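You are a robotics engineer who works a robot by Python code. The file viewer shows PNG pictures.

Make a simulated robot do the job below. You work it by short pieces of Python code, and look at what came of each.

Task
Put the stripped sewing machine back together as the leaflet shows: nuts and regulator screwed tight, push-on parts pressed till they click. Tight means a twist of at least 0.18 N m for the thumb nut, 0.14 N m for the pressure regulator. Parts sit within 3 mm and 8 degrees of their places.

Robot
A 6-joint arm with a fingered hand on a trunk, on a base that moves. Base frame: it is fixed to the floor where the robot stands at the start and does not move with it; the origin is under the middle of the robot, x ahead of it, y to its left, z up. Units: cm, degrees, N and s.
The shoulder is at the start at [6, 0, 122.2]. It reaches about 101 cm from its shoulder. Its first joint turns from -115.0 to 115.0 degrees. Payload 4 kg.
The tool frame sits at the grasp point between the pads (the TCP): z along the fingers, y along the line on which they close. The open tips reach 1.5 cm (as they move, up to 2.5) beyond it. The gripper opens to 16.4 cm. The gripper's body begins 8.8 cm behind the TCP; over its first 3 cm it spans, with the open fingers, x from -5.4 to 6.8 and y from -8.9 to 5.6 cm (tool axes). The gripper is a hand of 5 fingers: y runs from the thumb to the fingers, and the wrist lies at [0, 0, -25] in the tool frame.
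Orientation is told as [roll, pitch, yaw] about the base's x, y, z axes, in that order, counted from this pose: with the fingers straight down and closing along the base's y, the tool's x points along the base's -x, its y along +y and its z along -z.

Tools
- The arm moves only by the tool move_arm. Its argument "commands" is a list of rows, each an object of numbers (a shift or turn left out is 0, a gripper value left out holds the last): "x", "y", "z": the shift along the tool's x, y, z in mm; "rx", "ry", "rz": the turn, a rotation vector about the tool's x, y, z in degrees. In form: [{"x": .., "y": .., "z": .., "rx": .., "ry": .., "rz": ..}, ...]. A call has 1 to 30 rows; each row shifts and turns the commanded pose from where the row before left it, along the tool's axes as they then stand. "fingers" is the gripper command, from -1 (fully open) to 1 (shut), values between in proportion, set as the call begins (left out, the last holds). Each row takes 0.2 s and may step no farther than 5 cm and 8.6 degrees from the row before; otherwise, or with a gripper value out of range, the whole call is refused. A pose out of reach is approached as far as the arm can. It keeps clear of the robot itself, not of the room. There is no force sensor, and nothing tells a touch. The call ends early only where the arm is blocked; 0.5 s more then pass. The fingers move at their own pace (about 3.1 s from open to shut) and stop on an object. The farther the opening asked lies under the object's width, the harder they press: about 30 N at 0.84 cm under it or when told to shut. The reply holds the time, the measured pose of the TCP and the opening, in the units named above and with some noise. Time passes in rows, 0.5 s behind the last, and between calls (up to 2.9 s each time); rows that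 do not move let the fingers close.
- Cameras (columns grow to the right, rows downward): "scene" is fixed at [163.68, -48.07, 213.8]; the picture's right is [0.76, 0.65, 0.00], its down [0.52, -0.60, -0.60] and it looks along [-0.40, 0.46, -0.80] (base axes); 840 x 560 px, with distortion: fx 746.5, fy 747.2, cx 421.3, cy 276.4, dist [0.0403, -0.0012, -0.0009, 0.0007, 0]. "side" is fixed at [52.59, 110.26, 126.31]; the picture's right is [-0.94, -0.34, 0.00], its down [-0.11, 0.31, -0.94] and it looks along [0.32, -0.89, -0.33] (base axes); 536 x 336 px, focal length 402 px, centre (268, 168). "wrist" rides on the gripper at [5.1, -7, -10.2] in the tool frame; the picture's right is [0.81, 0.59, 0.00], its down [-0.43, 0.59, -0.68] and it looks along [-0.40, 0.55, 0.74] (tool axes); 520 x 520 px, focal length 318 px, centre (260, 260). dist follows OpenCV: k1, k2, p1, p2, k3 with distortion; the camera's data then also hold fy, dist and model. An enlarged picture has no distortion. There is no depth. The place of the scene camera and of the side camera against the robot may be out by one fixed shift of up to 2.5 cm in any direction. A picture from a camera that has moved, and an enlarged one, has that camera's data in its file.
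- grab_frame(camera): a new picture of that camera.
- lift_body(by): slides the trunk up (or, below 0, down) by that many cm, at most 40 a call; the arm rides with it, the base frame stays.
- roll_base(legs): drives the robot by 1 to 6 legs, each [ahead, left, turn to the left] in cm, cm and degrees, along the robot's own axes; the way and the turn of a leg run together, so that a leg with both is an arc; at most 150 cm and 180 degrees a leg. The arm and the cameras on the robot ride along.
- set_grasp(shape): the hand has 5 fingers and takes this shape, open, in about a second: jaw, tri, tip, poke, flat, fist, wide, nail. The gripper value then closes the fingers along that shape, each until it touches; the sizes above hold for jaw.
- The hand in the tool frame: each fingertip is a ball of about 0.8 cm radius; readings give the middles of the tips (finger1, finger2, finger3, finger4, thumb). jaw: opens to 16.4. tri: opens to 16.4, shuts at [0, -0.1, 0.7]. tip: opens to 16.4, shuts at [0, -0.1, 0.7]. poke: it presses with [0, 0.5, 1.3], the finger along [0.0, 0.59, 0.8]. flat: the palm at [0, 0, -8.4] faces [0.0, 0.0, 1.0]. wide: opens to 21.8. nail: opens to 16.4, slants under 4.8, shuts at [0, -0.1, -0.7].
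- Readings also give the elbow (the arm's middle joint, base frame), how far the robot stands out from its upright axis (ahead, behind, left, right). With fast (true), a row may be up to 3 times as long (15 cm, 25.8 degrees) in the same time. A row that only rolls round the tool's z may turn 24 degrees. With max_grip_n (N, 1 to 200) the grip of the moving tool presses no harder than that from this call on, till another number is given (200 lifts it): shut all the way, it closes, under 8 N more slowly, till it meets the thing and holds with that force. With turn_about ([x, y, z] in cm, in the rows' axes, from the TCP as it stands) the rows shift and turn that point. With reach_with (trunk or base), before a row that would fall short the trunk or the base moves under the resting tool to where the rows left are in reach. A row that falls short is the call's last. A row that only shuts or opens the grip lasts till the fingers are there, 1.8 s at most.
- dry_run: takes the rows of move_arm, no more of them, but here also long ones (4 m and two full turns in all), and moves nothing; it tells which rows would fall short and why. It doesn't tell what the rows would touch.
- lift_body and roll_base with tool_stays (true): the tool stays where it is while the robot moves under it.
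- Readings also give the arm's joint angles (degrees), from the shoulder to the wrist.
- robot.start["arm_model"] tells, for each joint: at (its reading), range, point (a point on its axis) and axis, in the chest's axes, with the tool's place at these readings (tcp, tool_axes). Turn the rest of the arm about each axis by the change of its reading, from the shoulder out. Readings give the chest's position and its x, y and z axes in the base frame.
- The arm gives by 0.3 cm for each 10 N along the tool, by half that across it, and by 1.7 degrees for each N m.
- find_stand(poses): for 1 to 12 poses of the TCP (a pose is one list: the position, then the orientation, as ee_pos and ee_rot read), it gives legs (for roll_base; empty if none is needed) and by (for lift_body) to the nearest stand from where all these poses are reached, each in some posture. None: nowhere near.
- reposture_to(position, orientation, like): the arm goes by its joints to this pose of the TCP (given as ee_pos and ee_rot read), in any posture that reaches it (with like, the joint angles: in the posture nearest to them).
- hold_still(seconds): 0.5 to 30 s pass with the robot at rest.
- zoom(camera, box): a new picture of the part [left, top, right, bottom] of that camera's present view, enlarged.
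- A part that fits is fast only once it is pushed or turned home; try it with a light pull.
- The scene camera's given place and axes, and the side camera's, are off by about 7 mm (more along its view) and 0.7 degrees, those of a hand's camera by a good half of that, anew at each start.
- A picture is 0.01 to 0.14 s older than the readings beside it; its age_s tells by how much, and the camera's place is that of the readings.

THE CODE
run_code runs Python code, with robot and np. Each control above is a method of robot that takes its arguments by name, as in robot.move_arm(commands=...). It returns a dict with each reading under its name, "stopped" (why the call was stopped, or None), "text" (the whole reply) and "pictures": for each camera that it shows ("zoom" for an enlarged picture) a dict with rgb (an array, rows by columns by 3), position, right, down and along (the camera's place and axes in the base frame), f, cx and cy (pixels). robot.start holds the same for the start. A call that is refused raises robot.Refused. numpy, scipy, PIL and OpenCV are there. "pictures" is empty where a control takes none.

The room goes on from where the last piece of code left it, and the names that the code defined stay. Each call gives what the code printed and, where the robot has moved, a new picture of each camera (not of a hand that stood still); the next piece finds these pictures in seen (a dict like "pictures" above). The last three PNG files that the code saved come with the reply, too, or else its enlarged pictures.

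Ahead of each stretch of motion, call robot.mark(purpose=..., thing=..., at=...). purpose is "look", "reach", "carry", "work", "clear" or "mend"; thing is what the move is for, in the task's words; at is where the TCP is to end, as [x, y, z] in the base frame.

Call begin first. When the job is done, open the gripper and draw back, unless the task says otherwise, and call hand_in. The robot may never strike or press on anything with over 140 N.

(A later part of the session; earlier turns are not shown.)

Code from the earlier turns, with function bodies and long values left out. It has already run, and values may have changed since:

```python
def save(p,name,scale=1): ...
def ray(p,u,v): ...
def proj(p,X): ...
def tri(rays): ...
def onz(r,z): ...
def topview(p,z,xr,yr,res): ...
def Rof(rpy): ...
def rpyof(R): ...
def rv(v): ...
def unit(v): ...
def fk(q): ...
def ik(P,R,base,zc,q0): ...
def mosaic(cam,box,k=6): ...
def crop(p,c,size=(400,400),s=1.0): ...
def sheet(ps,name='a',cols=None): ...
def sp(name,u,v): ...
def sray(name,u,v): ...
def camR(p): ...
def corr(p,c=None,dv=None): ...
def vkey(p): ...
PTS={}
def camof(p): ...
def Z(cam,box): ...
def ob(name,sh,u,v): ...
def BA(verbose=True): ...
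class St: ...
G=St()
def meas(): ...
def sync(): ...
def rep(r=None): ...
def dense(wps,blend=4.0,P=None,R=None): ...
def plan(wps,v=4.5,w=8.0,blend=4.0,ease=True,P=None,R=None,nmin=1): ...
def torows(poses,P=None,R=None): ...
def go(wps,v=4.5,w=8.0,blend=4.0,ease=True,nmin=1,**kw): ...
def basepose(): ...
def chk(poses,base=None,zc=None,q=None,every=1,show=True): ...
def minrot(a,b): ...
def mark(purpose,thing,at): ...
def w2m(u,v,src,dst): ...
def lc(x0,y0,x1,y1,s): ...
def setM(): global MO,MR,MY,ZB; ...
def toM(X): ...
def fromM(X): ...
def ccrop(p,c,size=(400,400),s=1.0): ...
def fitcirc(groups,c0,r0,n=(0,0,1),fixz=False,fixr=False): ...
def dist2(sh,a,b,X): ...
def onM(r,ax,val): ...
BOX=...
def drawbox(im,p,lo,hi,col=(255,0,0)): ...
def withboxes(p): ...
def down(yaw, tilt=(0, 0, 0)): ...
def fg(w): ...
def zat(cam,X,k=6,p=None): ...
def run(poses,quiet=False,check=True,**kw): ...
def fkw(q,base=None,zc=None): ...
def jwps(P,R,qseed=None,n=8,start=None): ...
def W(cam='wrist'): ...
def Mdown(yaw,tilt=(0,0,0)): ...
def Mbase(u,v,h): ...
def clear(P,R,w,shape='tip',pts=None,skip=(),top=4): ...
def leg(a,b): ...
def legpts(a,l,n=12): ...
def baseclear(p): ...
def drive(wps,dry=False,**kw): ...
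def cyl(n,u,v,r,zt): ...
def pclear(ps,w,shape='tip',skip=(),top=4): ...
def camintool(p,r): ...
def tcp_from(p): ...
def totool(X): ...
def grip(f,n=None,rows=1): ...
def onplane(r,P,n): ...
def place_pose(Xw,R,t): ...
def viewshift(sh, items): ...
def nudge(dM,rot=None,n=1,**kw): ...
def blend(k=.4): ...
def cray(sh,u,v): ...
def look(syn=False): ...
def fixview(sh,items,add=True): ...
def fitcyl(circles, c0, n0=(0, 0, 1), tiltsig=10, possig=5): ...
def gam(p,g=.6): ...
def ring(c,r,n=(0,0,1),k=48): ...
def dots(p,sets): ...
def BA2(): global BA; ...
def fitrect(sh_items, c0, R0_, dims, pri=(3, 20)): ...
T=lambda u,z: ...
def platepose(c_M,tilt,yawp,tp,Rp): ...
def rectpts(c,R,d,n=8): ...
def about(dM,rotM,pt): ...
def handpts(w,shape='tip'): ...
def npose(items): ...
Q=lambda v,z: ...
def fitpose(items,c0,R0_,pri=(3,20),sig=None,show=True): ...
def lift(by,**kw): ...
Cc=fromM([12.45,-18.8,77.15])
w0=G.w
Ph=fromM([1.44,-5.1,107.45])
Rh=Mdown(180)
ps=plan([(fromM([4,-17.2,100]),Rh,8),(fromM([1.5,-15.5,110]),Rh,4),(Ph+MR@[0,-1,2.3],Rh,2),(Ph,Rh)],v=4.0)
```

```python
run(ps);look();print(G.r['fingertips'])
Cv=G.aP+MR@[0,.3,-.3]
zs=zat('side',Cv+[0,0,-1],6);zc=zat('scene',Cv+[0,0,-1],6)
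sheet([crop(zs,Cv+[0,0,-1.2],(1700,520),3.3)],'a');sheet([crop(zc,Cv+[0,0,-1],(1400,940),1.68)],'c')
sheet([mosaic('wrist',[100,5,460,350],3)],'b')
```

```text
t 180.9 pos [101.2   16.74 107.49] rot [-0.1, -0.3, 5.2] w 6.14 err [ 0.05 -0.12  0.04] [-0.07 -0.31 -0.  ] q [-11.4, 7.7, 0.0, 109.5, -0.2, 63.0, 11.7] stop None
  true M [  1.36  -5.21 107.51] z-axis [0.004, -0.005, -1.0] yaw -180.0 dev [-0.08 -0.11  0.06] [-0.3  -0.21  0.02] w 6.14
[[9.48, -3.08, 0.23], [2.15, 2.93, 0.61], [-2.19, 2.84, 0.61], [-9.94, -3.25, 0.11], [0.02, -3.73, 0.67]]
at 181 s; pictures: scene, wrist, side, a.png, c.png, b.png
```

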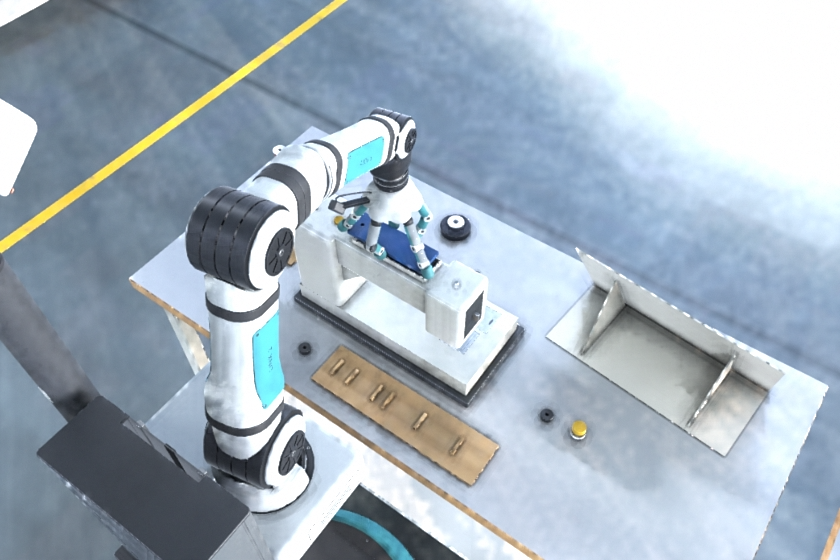

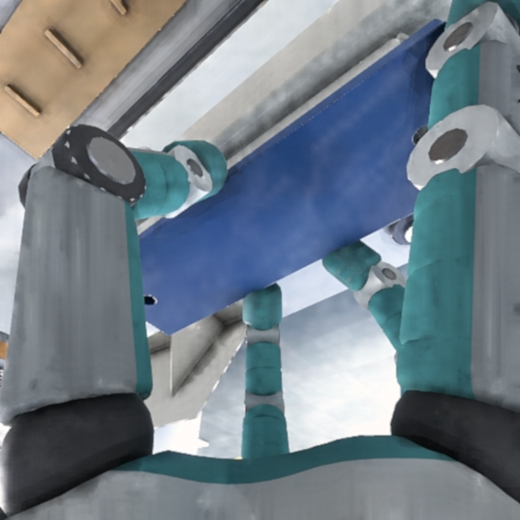

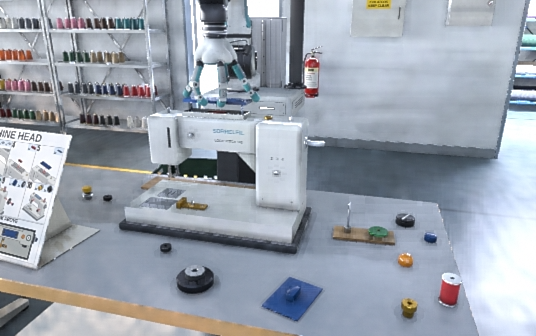

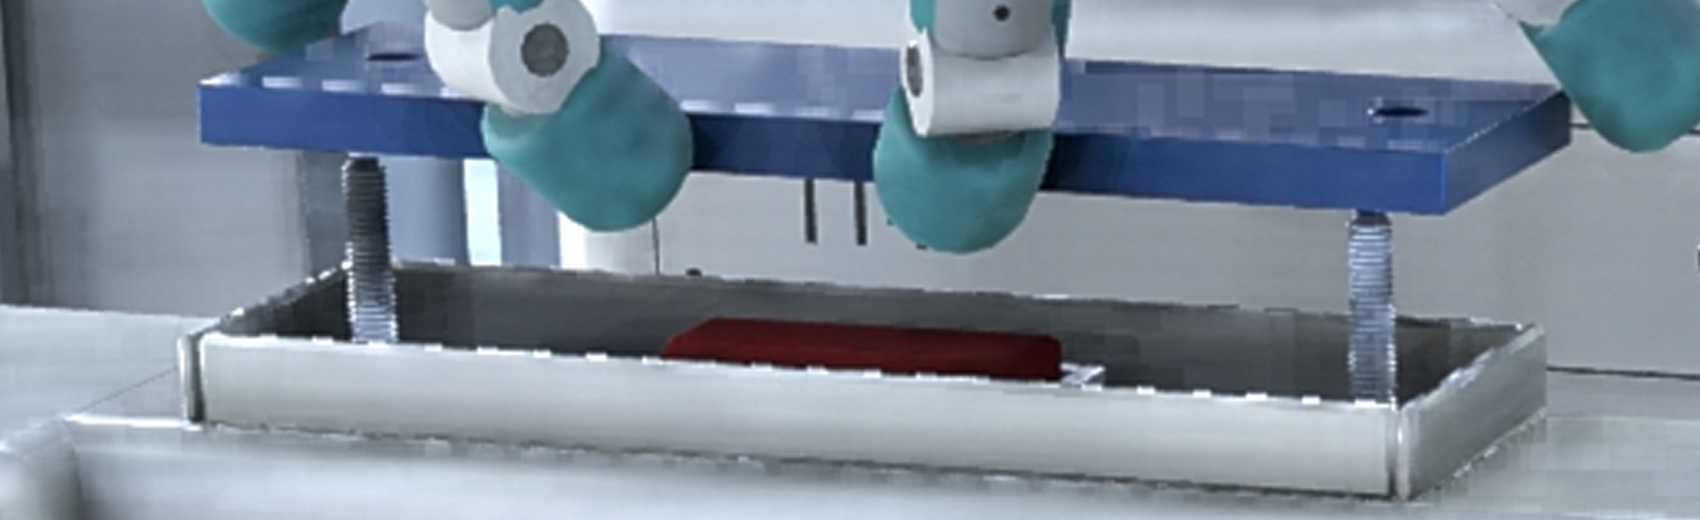

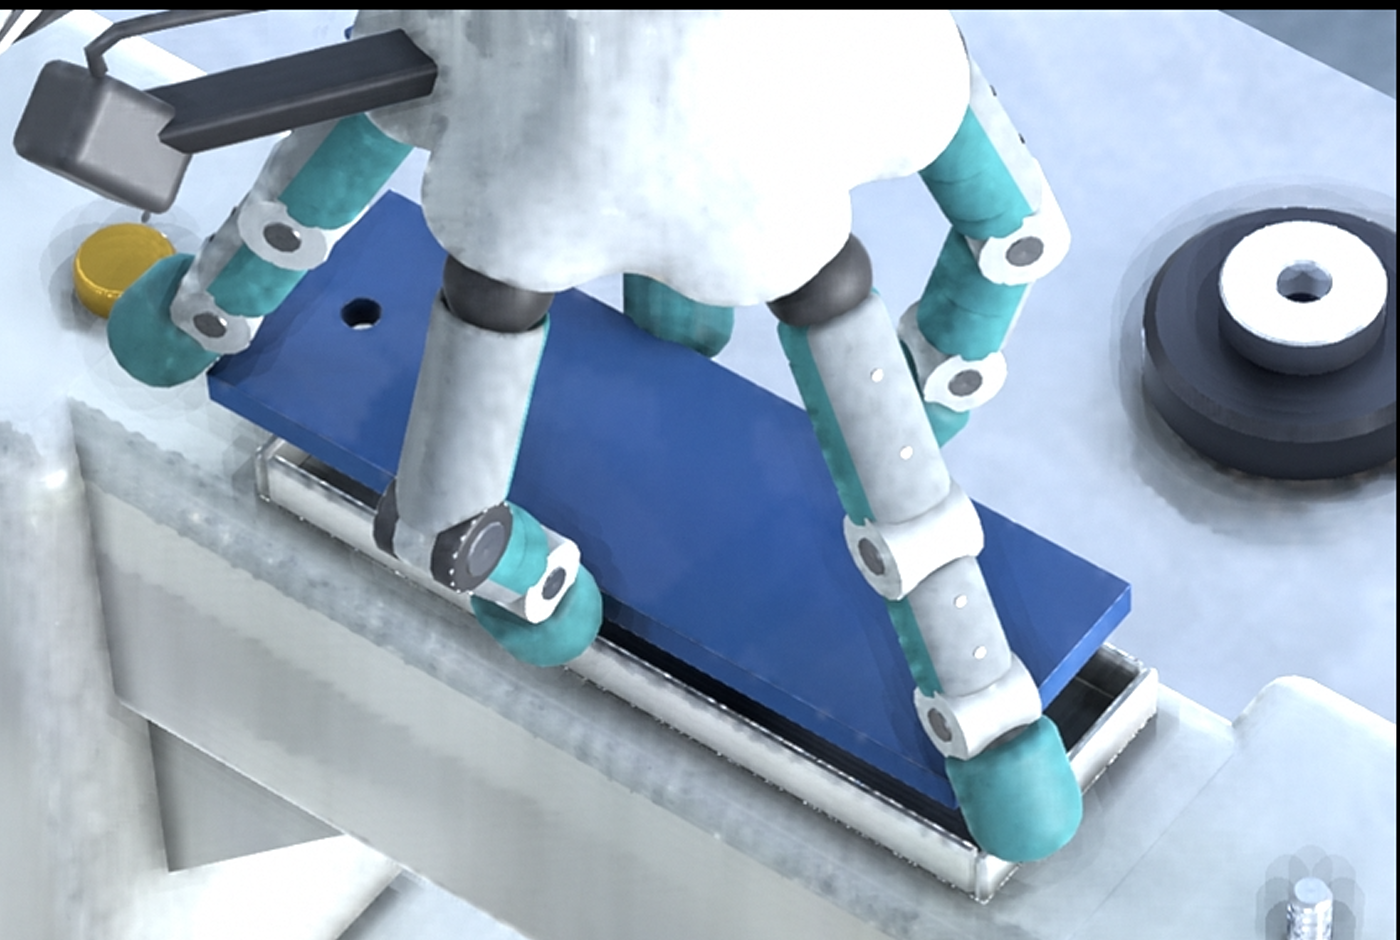

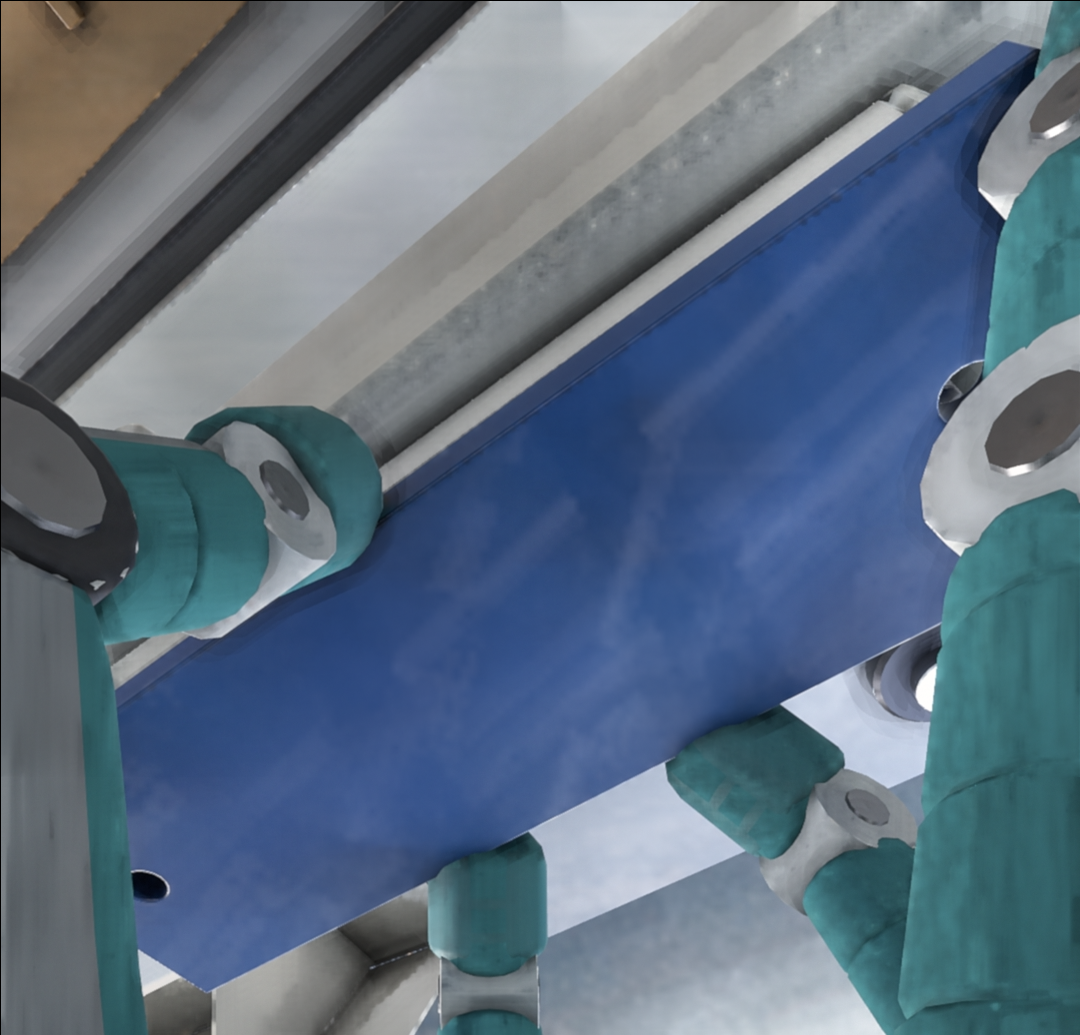

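```python
L_,W_,T_=8.5,2.8,.8
cov=[('a',(200,84),(L_,W_,0)),('a',(202,143),(L_,W_,-T_)),('a',(1446,153),(-L_,W_,0)),('a',(1446,214),(-L_,W_,-T_)),('a',(1571,143),(-L_,-W_,-T_)),('a',(394,56),(7,0,0)),('a',(1398,110),(-7,0,0)),
('c',(390,190),(-L_,W_,0)),('c',(1131,584),(L_,W_,0)),('c',(1131,610),(L_,W_,-T_)),('c',(208,372),(-L_,-W_,0)),('c',(212,399),(-L_,-W_,-T_)),('c',(953,812),(L_,-W_,-T_)),('c',(361,314),(-7,0,0))]
c,Rr=fitpose(cov,Cv,MR)
l_,w_=8.42,2.72
tr=[('a',(364,160),(7,0,1.9)),('a',(1370,214),(-7,0,1.9)),('a',(180,338),(l_,w_,0)),('a',(1408,405),(-l_,w_,0)),('a',(1545,326),(-l_,-w_,0)),('c',(258,452),(-l_,-w_,0)),('c',(983,855),(l_,-w_,0)),('c',(1156,673),(l_,w_,0)),('c',(1311,889),(13.69,0,.16))]
ct,Rt=fitpose(tr,fromM([1.43,-4.8,103.97]),MR,pri=(3,[.1,.1,1]))
for s in(1,-1): print('hole bottom',toM(c+Rr@[7*s,0,-T_]),'stud',toM(ct+Rt@[7*s,0,1.9]))
wc=[('b',(1005,41),(-L_,-W_,-T_)),('b',(1037,49),(-L_,-W_,0)),('b',(208,992),(L_,W_,0)),('b',(148,887),(7,0,0)),('b',(900,641),(0,W_,0),(1,0,0)),('b',(125,706),(0,-W_,0),(1,0,0)),('b',(966,394),(-7,0,0))]
fitpose(wc,c,MR);print('wrist rim base',toM(onz(cray('b',900,84),102.85)))
```

```text
pose M [  1.33  -5.67 107.1 ] rot M [ 0.59 -0.26  0.19] res 0.049
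  pose M [  1.45  -4.79 103.99] rot M [-0.04  0.03 -0.03] res 0.079
hole bottom [  8.33  -5.64 106.33] stud [  8.45  -4.79 105.89]
hole bottom [ -5.67  -5.69 106.27] stud [ -5.55  -4.78 105.9 ]
  pose M [  1.35  -5.59 107.12] rot M [ 0.01 -0.77  0.28] res 0.032
wrist rim base [ -6.93  -7.62 102.85]
at 181 s; pictures: none, as the robot has not moved
```

```python
P1,R1=about([0.12,0.87,-.2],[0,0,-.2],c)
go([(P1,R1)],ease=False,nmin=2,quiet=True);look()
Cv=c+MR@[.12,.87,-.2]
zs=zat('side',Cv+[0,0,-1],6);zc=zat('scene',Cv+[0,0,-1],6)
sheet([crop(zs,Cv+[0,0,-1.2],(1700,520),3.3)],'a');sheet([crop(zc,Cv+[0,0,-1],(1400,940),1.68)],'c')
```

```text
true M [  1.71  -4.45 107.29] z-axis [0.004, -0.002, -1.0] yaw 180.0 dev [ 0.14 -0.22  0.04] [-0.14 -0.23  0.17] w 6.18
at 182 s; pictures: scene, wrist, side, a.png, c.png
```

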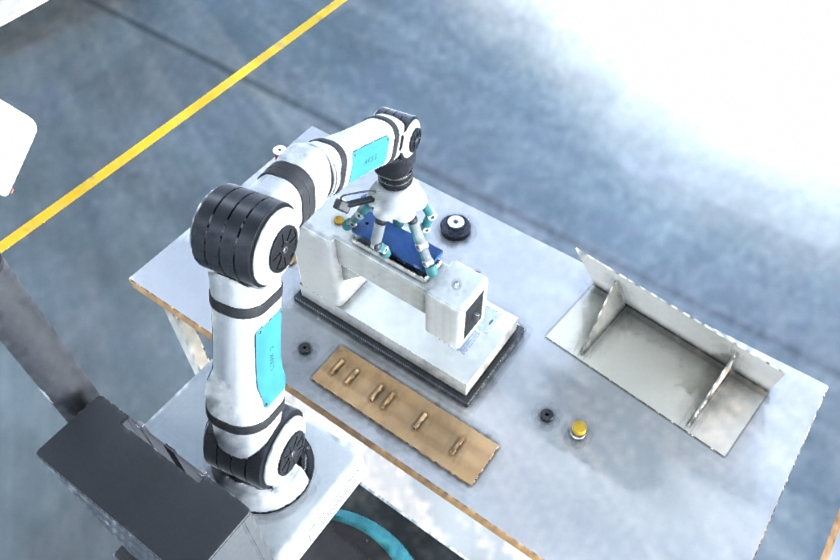

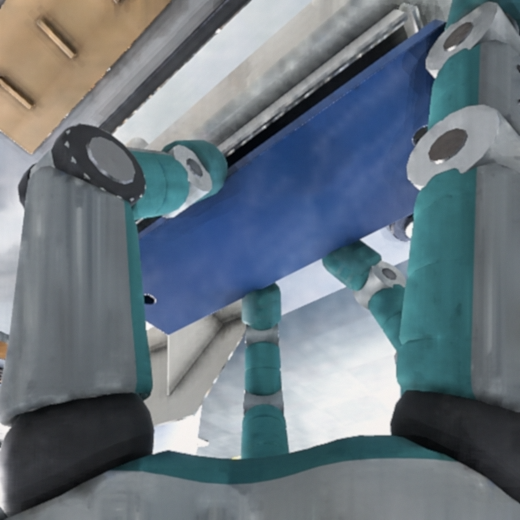

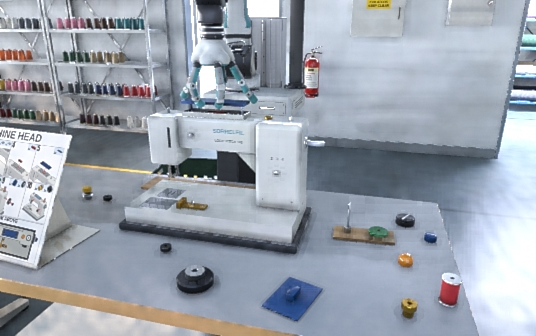

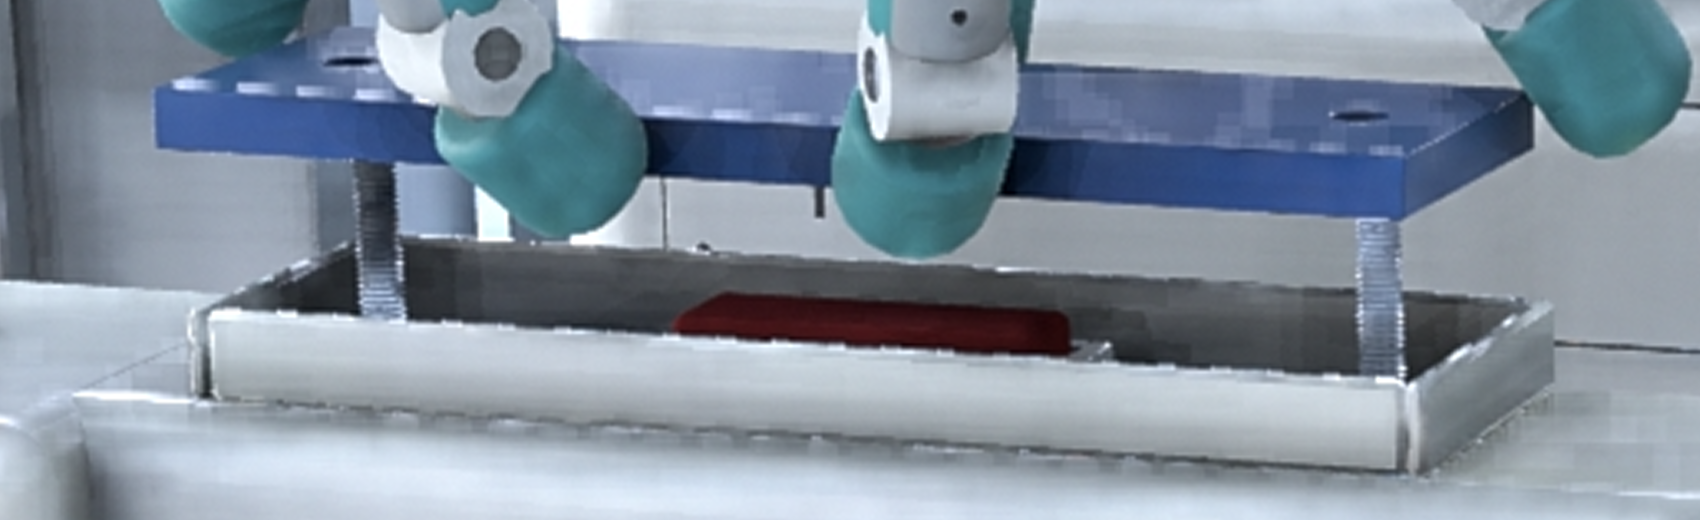

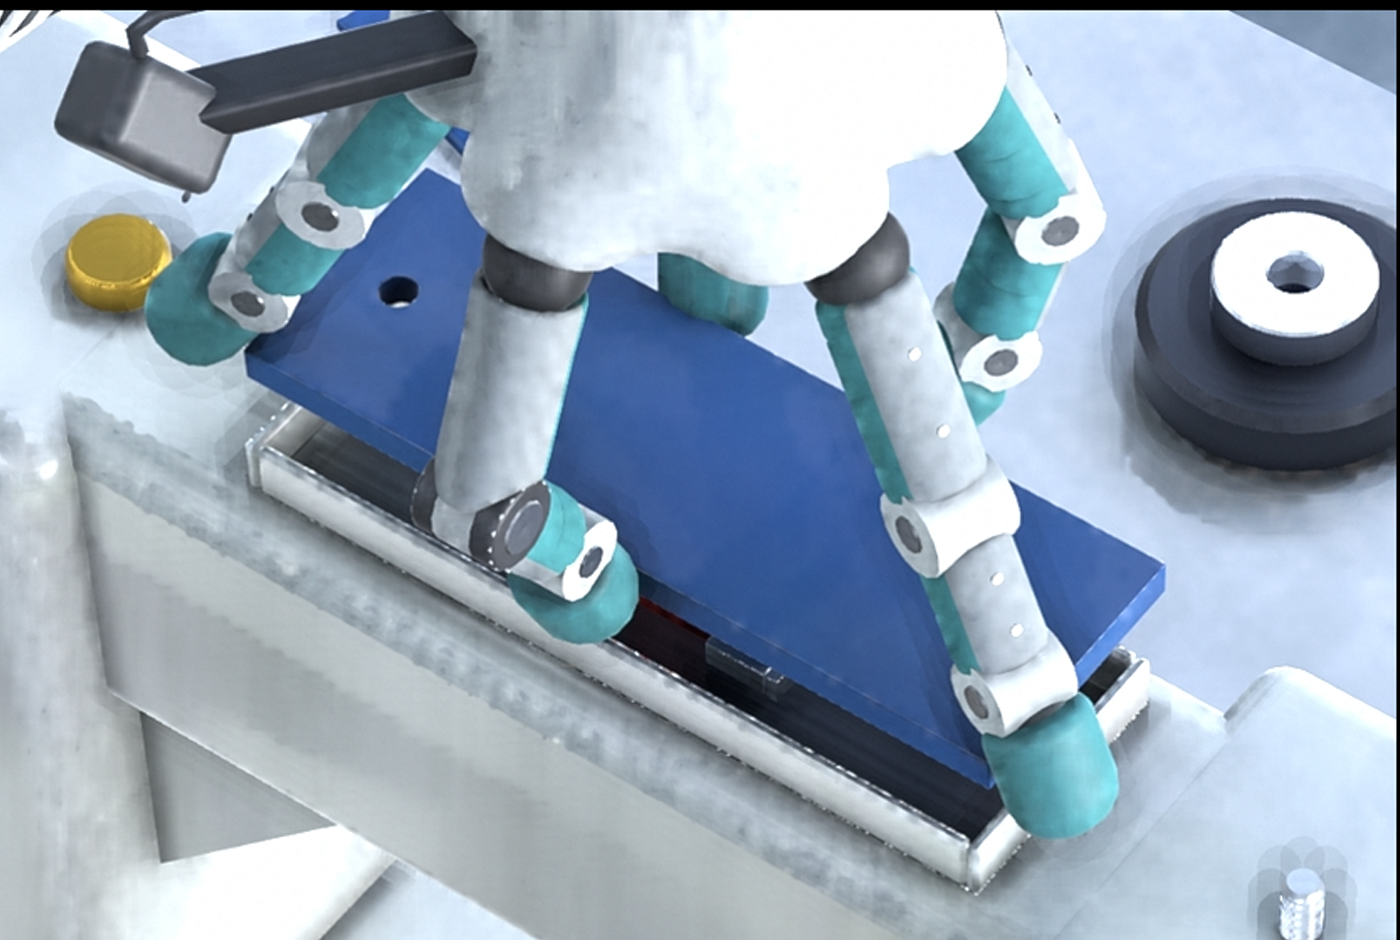

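```python
cov=[('a',(155,88),(L_,W_,0)),('a',(157,148),(L_,W_,-T_)),('a',(1404,157),(-L_,W_,0)),('a',(1405,218),(-L_,W_,-T_)),('a',(1533,147),(-L_,-W_,-T_)),('a',(350,62),(7,0,0)),('a',(1358,116),(-7,0,0)),
('c',(427,168),(-L_,W_,0)),('c',(1165,563),(L_,W_,0)),('c',(1165,589),(L_,W_,-T_)),('c',(245,349),(-L_,-W_,0)),('c',(248,376),(-L_,-W_,-T_)),('c',(991,789),(L_,-W_,-T_)),('c',(398,292),(-7,0,0))]
c,Rr=fitpose(cov,Cv,MR)
for s in(1,-1): print('hole bottom',toM(c+Rr@[7*s,0,-T_]),'stud',toM(ct+Rt@[7*s,0,1.9]))
print(toM(onz(cray('c',1303,880),104.13)),toM(PTS['studReg']),onM(cray('a',1379,230),1,-4.79),onM(cray('a',375,170),1,-4.79))
```

```text
pose M [  1.68  -4.79 106.86] rot M [ 0.73 -0.14  0.09] res 0.068
hole bottom [  8.68  -4.77 106.07] stud [  8.45  -4.79 105.89]
hole bottom [ -5.32  -4.79 106.04] stud [ -5.55  -4.78 105.9 ]
[ 15.1   -4.76 104.13] [ 15.12  -4.8  104.13] [ -5.54  -4.79 105.36] [  8.46  -4.79 105.42]
at 182 s; pictures: none, as the robot has not moved
```

```python
nudge([-.17,0,-.03]);look()
zs=zat('side',Cv+[0,0,-1],6)
sheet([crop(zs,Cv+[0,0,-1.2],(1700,520),3.3)],'a')
```

```text
true M [  1.44  -4.35 107.14] z-axis [0.003, -0.002, -1.0] yaw 179.9 dev [ 0.05 -0.12 -0.08] [-0.11 -0.2   0.14] w 6.18
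at 183 s; pictures: scene, wrist, side, a.png
```

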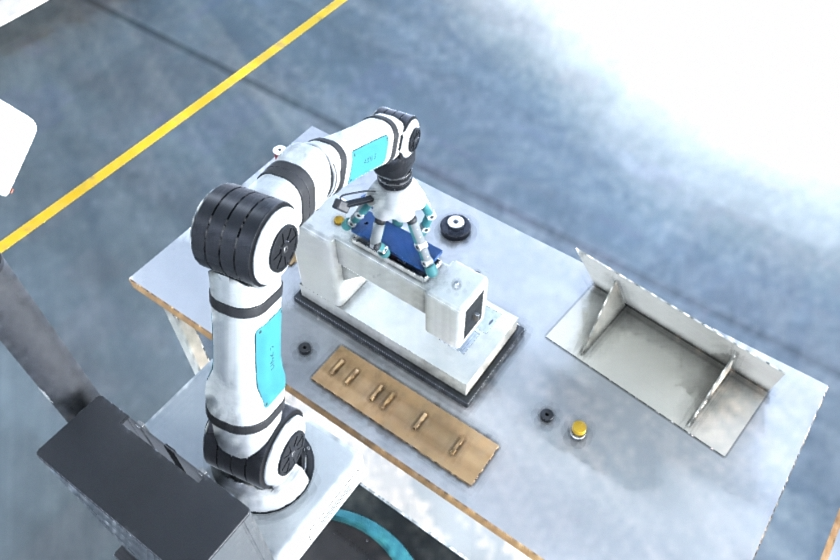

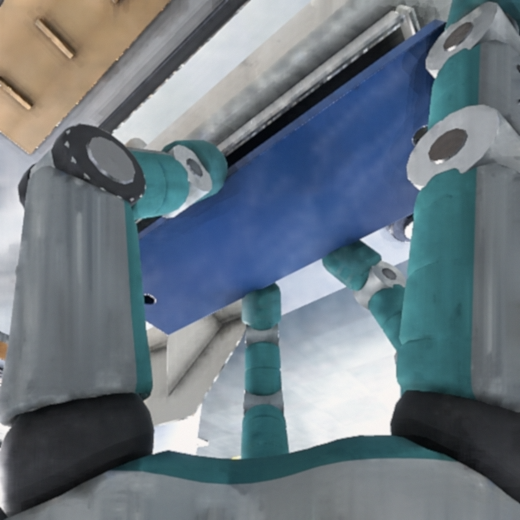

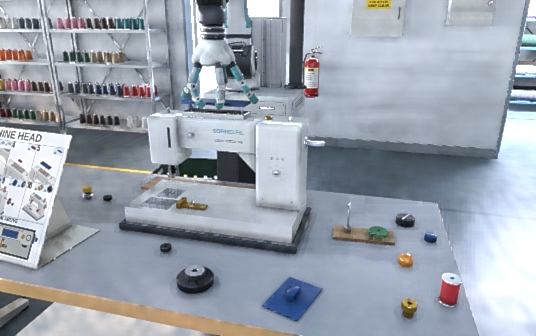

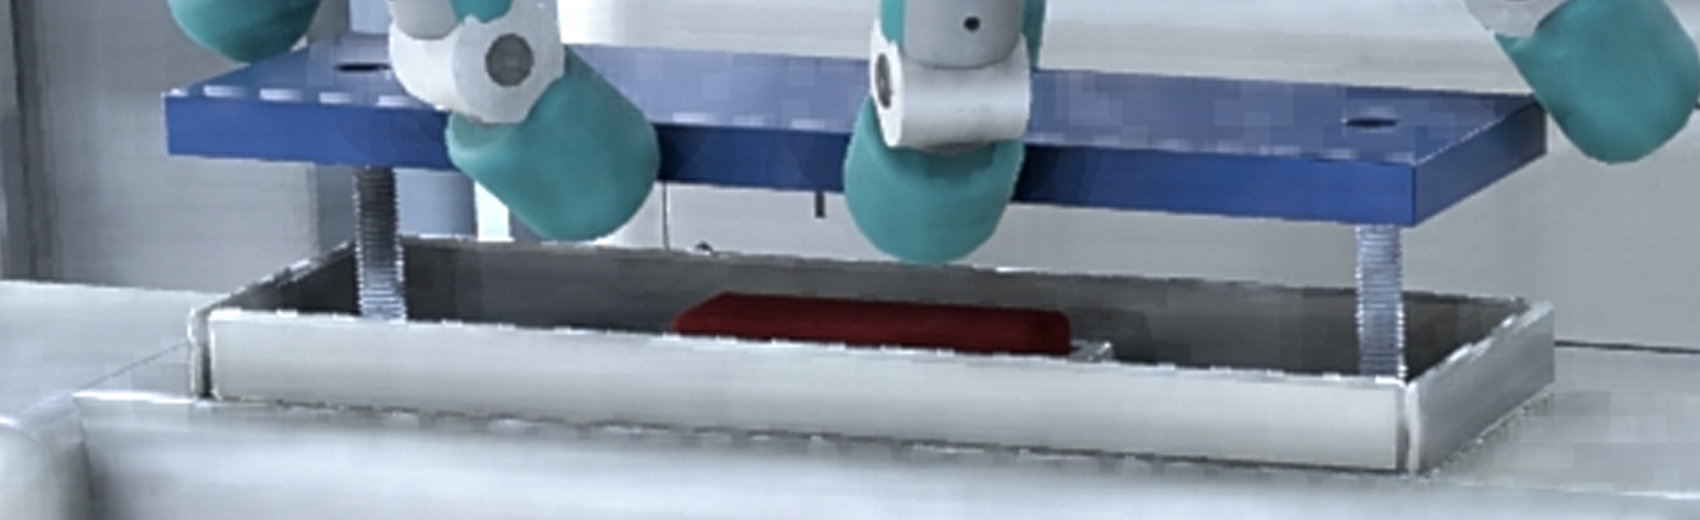

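```python
P1,R1=G.P+MR@[-.05,0,0],G.R
run([(P1+[0,0,-d],R1) for d in(.1,.3,.6,.9)],quiet=True);look();print(G.r['fingertips'])
zs=zat('side',Cv+[0,0,-1],6)
sheet([crop(zs,Cv+[0,0,-1.2],(1700,520),3.3)],'a')
```

```text
true M [  1.34  -4.26 106.17] z-axis [0.005, -0.003, -1.0] yaw 179.9 dev [-0.   -0.03 -0.15] [-0.15 -0.28  0.11] w 6.15
[[9.48, -3.08, 0.23], [2.15, 2.93, 0.61], [-2.19, 2.84, 0.61], [-9.94, -3.25, 0.11], [0.03, -3.83, 0.65]]
at 184 s; pictures: scene, wrist, side, a.png
```

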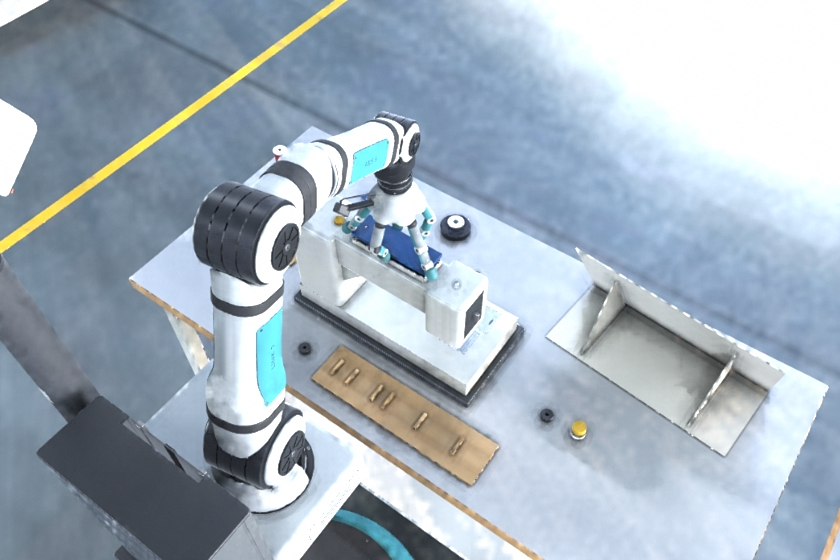

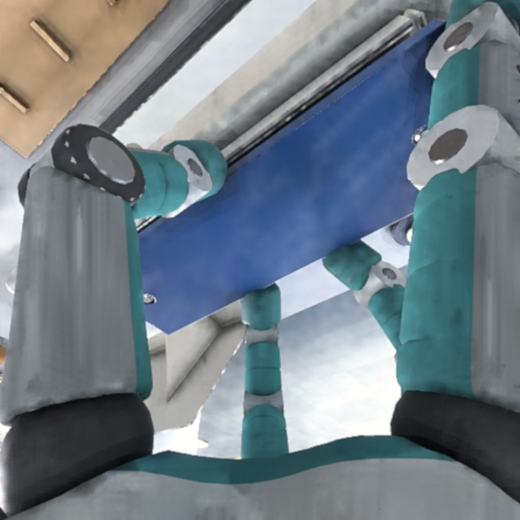

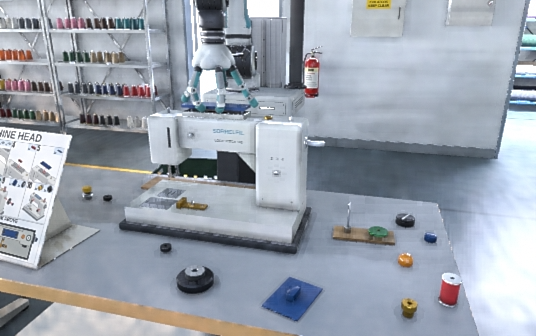

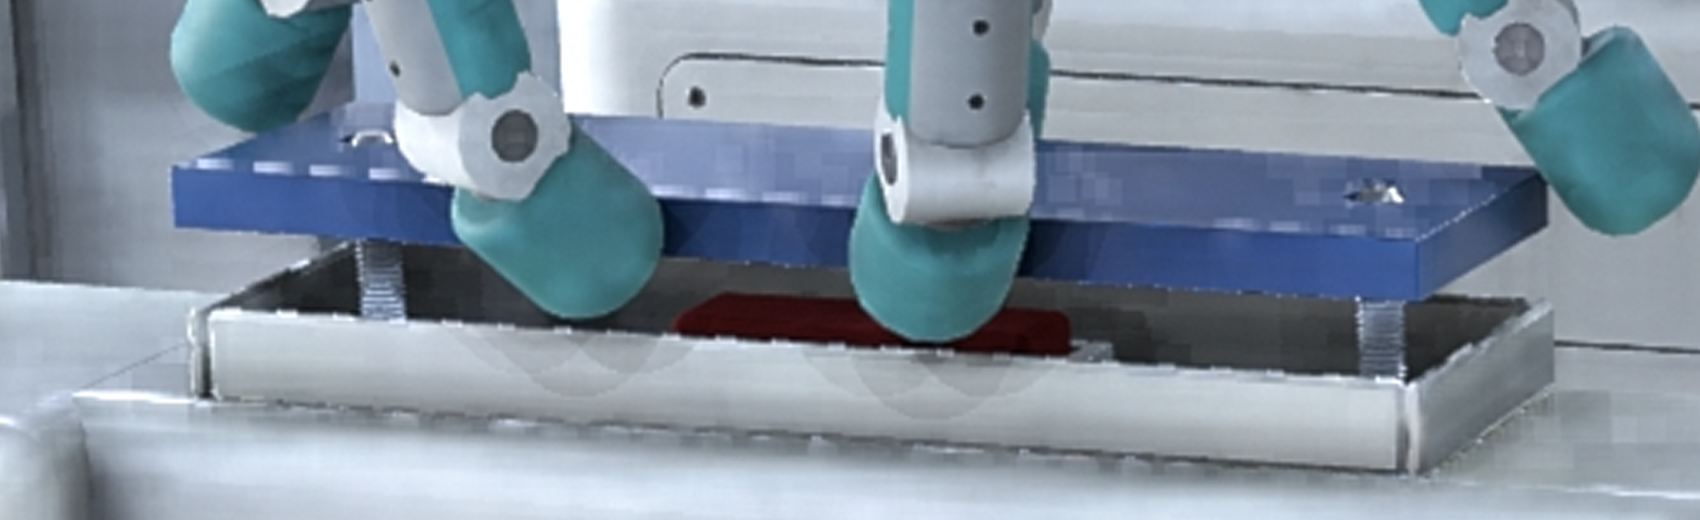

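```python
P1,R1=G.P,G.R
run([(P1+[0,0,-d],R1) for d in(.4,.8,1.0,1.07)],quiet=True);look()
zs=zat('side',Cv+[0,0,-1],6);a1=crop(zs,Cv+[0,0,-1.9],(1700,330),3.3)
mark('clear','top cover',G.P+[0,0,4])
P1=G.P
run([(P1,R1),(P1+[0,0,.05],R1),(P1+[0,0,.6],R1),(P1+[0,0,2],R1),(P1+[0,0,3.6],R1),(P1+[0,0,4.5],R1)],fingers=fg(8.5),quiet=True);look()
zs=zat('side',Cv+[0,0,-1],6);sheet([a1,crop(zs,Cv+[0,0,-1.9],(1700,330),3.3)],'a',1)
```

```text
true M [  1.53  -4.46 105.21] z-axis [0.003, -0.001, -1.0] yaw -180.0 dev [ 0.19 -0.23 -0.04] [-0.06 -0.17  0.23] w 6.03
  true M [  1.55  -4.37 109.67] z-axis [0.004, -0.001, -1.0] yaw -180.0 dev [ 0.21 -0.14 -0.08] [-0.08 -0.23  0.21] w 8.49
at 188 s; pictures: scene, wrist, side, a.png
```

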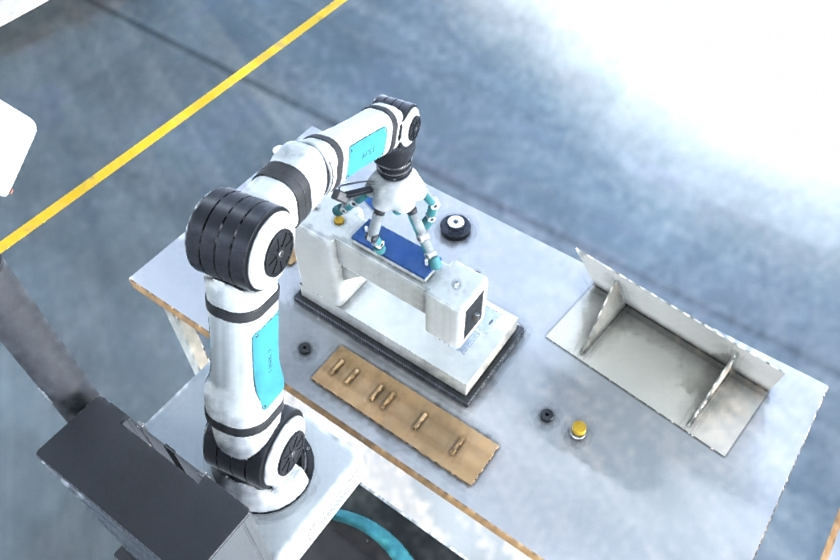

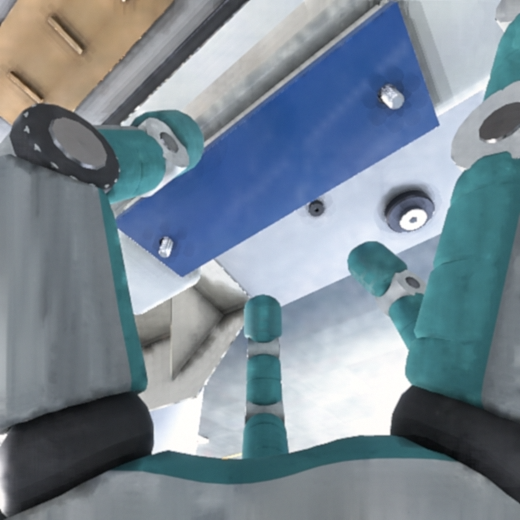

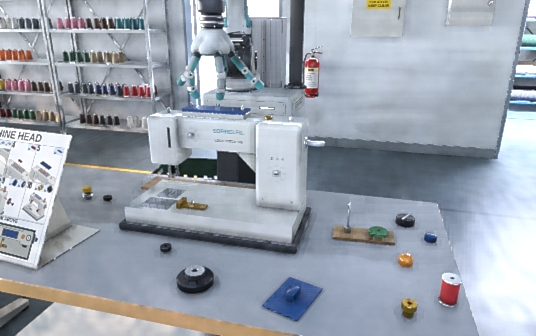

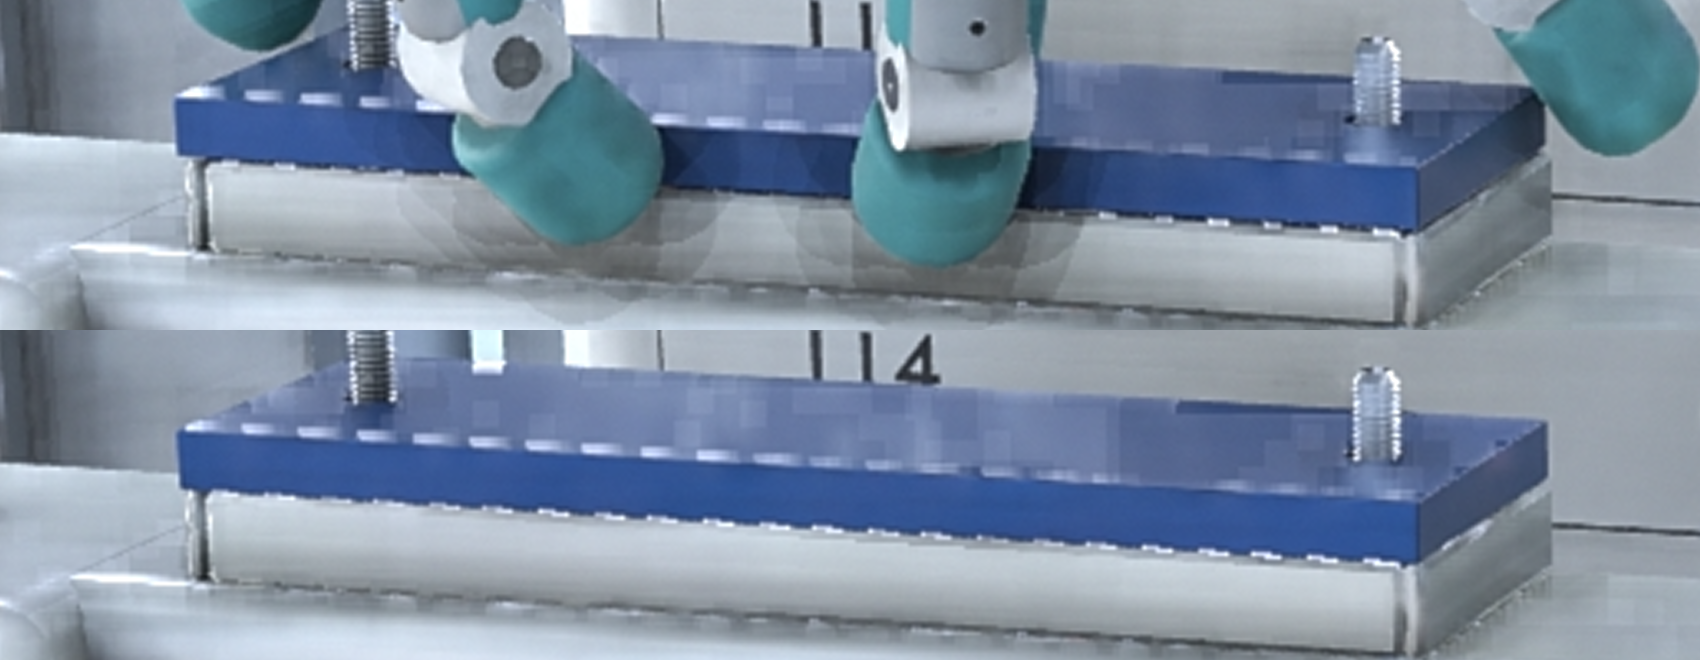

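```python
BOX.pop('covered');BOX['tray']=([-7.07,-7.6,102.85],[9.95,-2,104.78]);BOX.pop('nutB')
NB=PTS['nutBT'].copy();Pn=np.r_[NB[:2],76.55];Rn=Mdown(270)
ps=plan([(fromM([-9,-20,110]),Mdown(215),8),(Pn+[0,0,10],Mdown(265),4),(Pn+[0,0,2.6],Rn)],v=4.5,w=8.4)
pclear(ps[:5],13,'jaw',top=3);pclear(ps[5:]+[(Pn,Rn)],8,'jaw',top=6,skip=('table',))
mark('reach','thumb nut',Pn)
G.r=robot.set_grasp(shape='jaw')
run(ps,fingers=fg(4.4));look()
sheet([G.w,zat('wrist',NB,4,G.w),crop(zat('scene',NB,6),NB,(520,520),1.5)],'c')
```

```text
5 rows, ikerr 0.00 q end [-30.  -6.   0. 125.  -0.  62.  -5.] min [-30.  -6.   0. 109.  -0.  62.  -5.] max [-13.   5.   0. 125.  -0.  66.   9.] [(2.79, 'studR', 'f2', 1), (3.23, 'tray', 'f3', 3), (3.34, 'tray', 'f4', 0)]
10 rows, ikerr 0.00 q end [-37.  36.   0. 128.   0.  16. -53.] min [-37.  -5.   0. 127.  -0.  16. -53.] max [-33.  36.   0. 132.   0.  58. -10.] [(0.39, 'board2', 'thumb', 9), (2.5, 'plinth', 'f4', 9), (2.98, 'bed', 'f4', 9), (2.99, 'pillar', 'f4', 8), (3.15, 'pillar', 'f3', 2), (3.67, 'board2', 'f4', 9)]
t 191.7 pos [88.92  0.28 79.33] rot [-0.2, 0.1, 95.3] w 4.36 err [ 0.47 -0.44  0.18] [-0.08 -0.21  0.1 ] q [-37.1, 30.6, 0.0, 130.8, -0.1, 18.6, -52.7] stop None
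  true M [-12.28 -20.42  79.13] z-axis [0.003, -0.003, -1.0] yaw -89.8 dev [ 0.4  -0.4  -0.02] [-0.15 -0.16  0.16] w 4.36
at 192 s; pictures: scene, wrist, side, c.png
```

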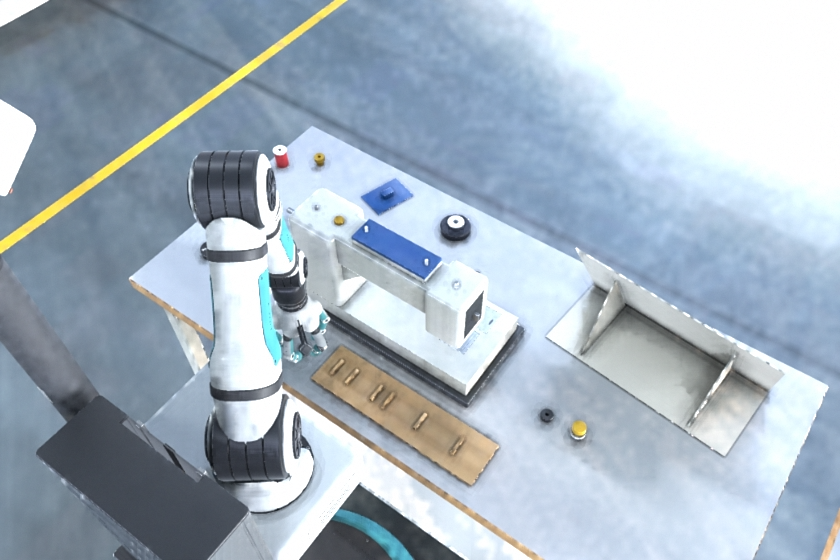

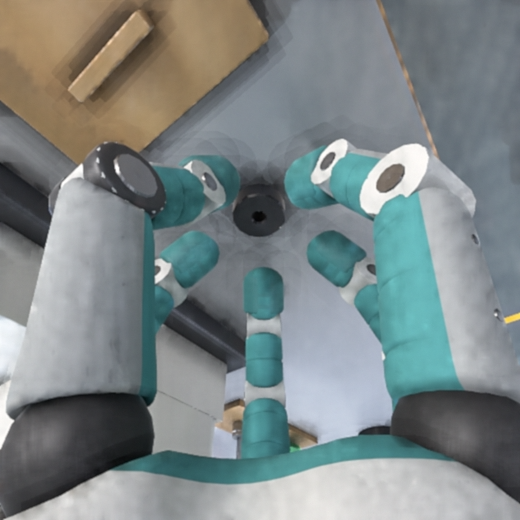

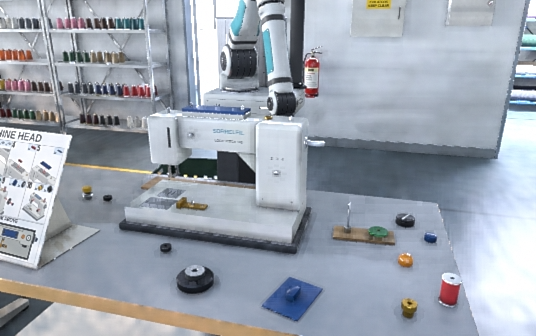

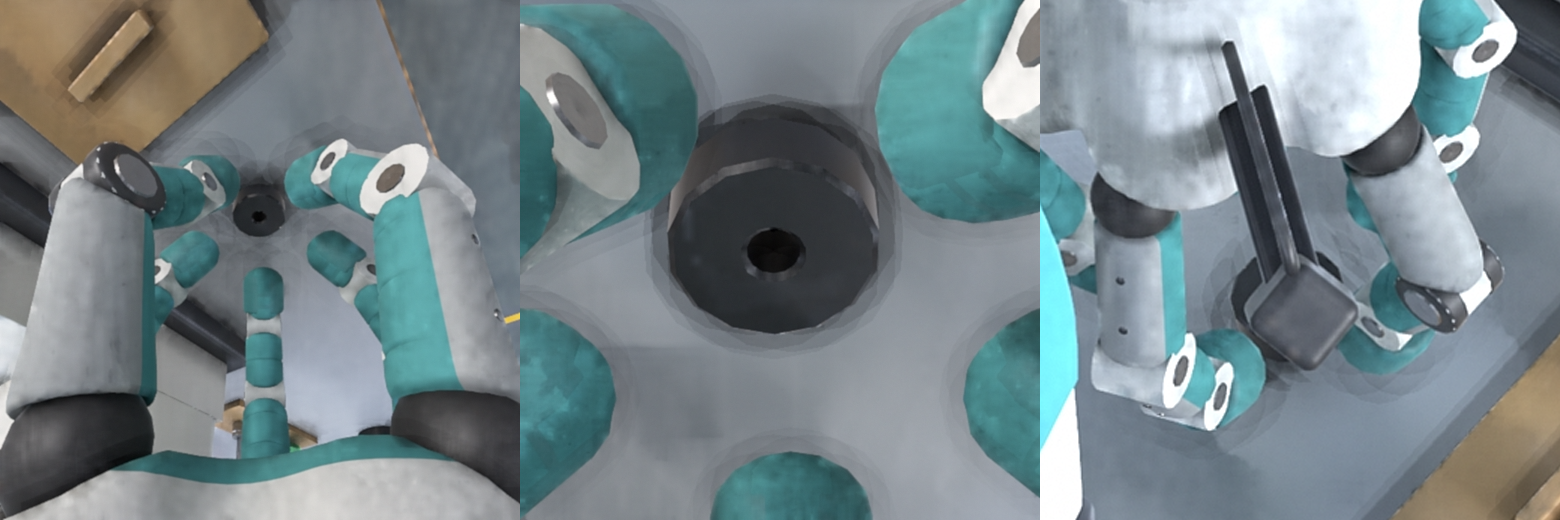

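```python
X=onz(cray('c',776,251),76.31);print(toM(X),toM(NB),'in tool',(G.aR.T@(X-G.aP)).round(2))
print(fitcirc([('c',[(668,245),(686,295),(735,328),(795,333),(850,311),(879,262),(860,196),(800,166),(745,168),(690,195)])],X,1.3,fixz=True))
print(onM(cray('c',775,116),1,toM(onz(cray('c',775,160),76.25))[1]),toM(onz(cray('c',775,160),76.25)))
```

```text
[-12.53 -20.06  76.31] [-12.67 -20.02  76.31] in tool [-0.37  0.26  2.82]
(array([88.56,  0.73, 76.31]), np.float64(1.308), np.float64(0.029))
[-11.52 -20.8   75.2 ] [-11.51 -20.8   76.25]
at 192 s; pictures: none, as the robot has not moved
```

```python
blend(1)
Pn=np.r_[X[:2],76.52]
go([(Pn+[0,0,1.4],Rn,.8),(Pn,Rn)],v=1.5,quiet=True)
grip(fg(1.6),12,rows=3);look()
sheet([G.w,zat('wrist',NB,4,G.w)],'c')
```

```text
w 2.3 [[1.68, -0.66, 0.58], [1.15, 1.53, 0.58], [-1.09, 1.54, 0.61], [-1.73, -0.67, 0.58], [0.05, -1.82, 0.56]] None 194.2
  true M [-12.51 -19.99  76.6 ] z-axis [0.003, -0.002, -1.0] yaw -90.0 dev [0.02 0.08 0.08] [-0.12 -0.2   0.04] w 2.3
at 194 s; pictures: scene, wrist, side, c.png
```

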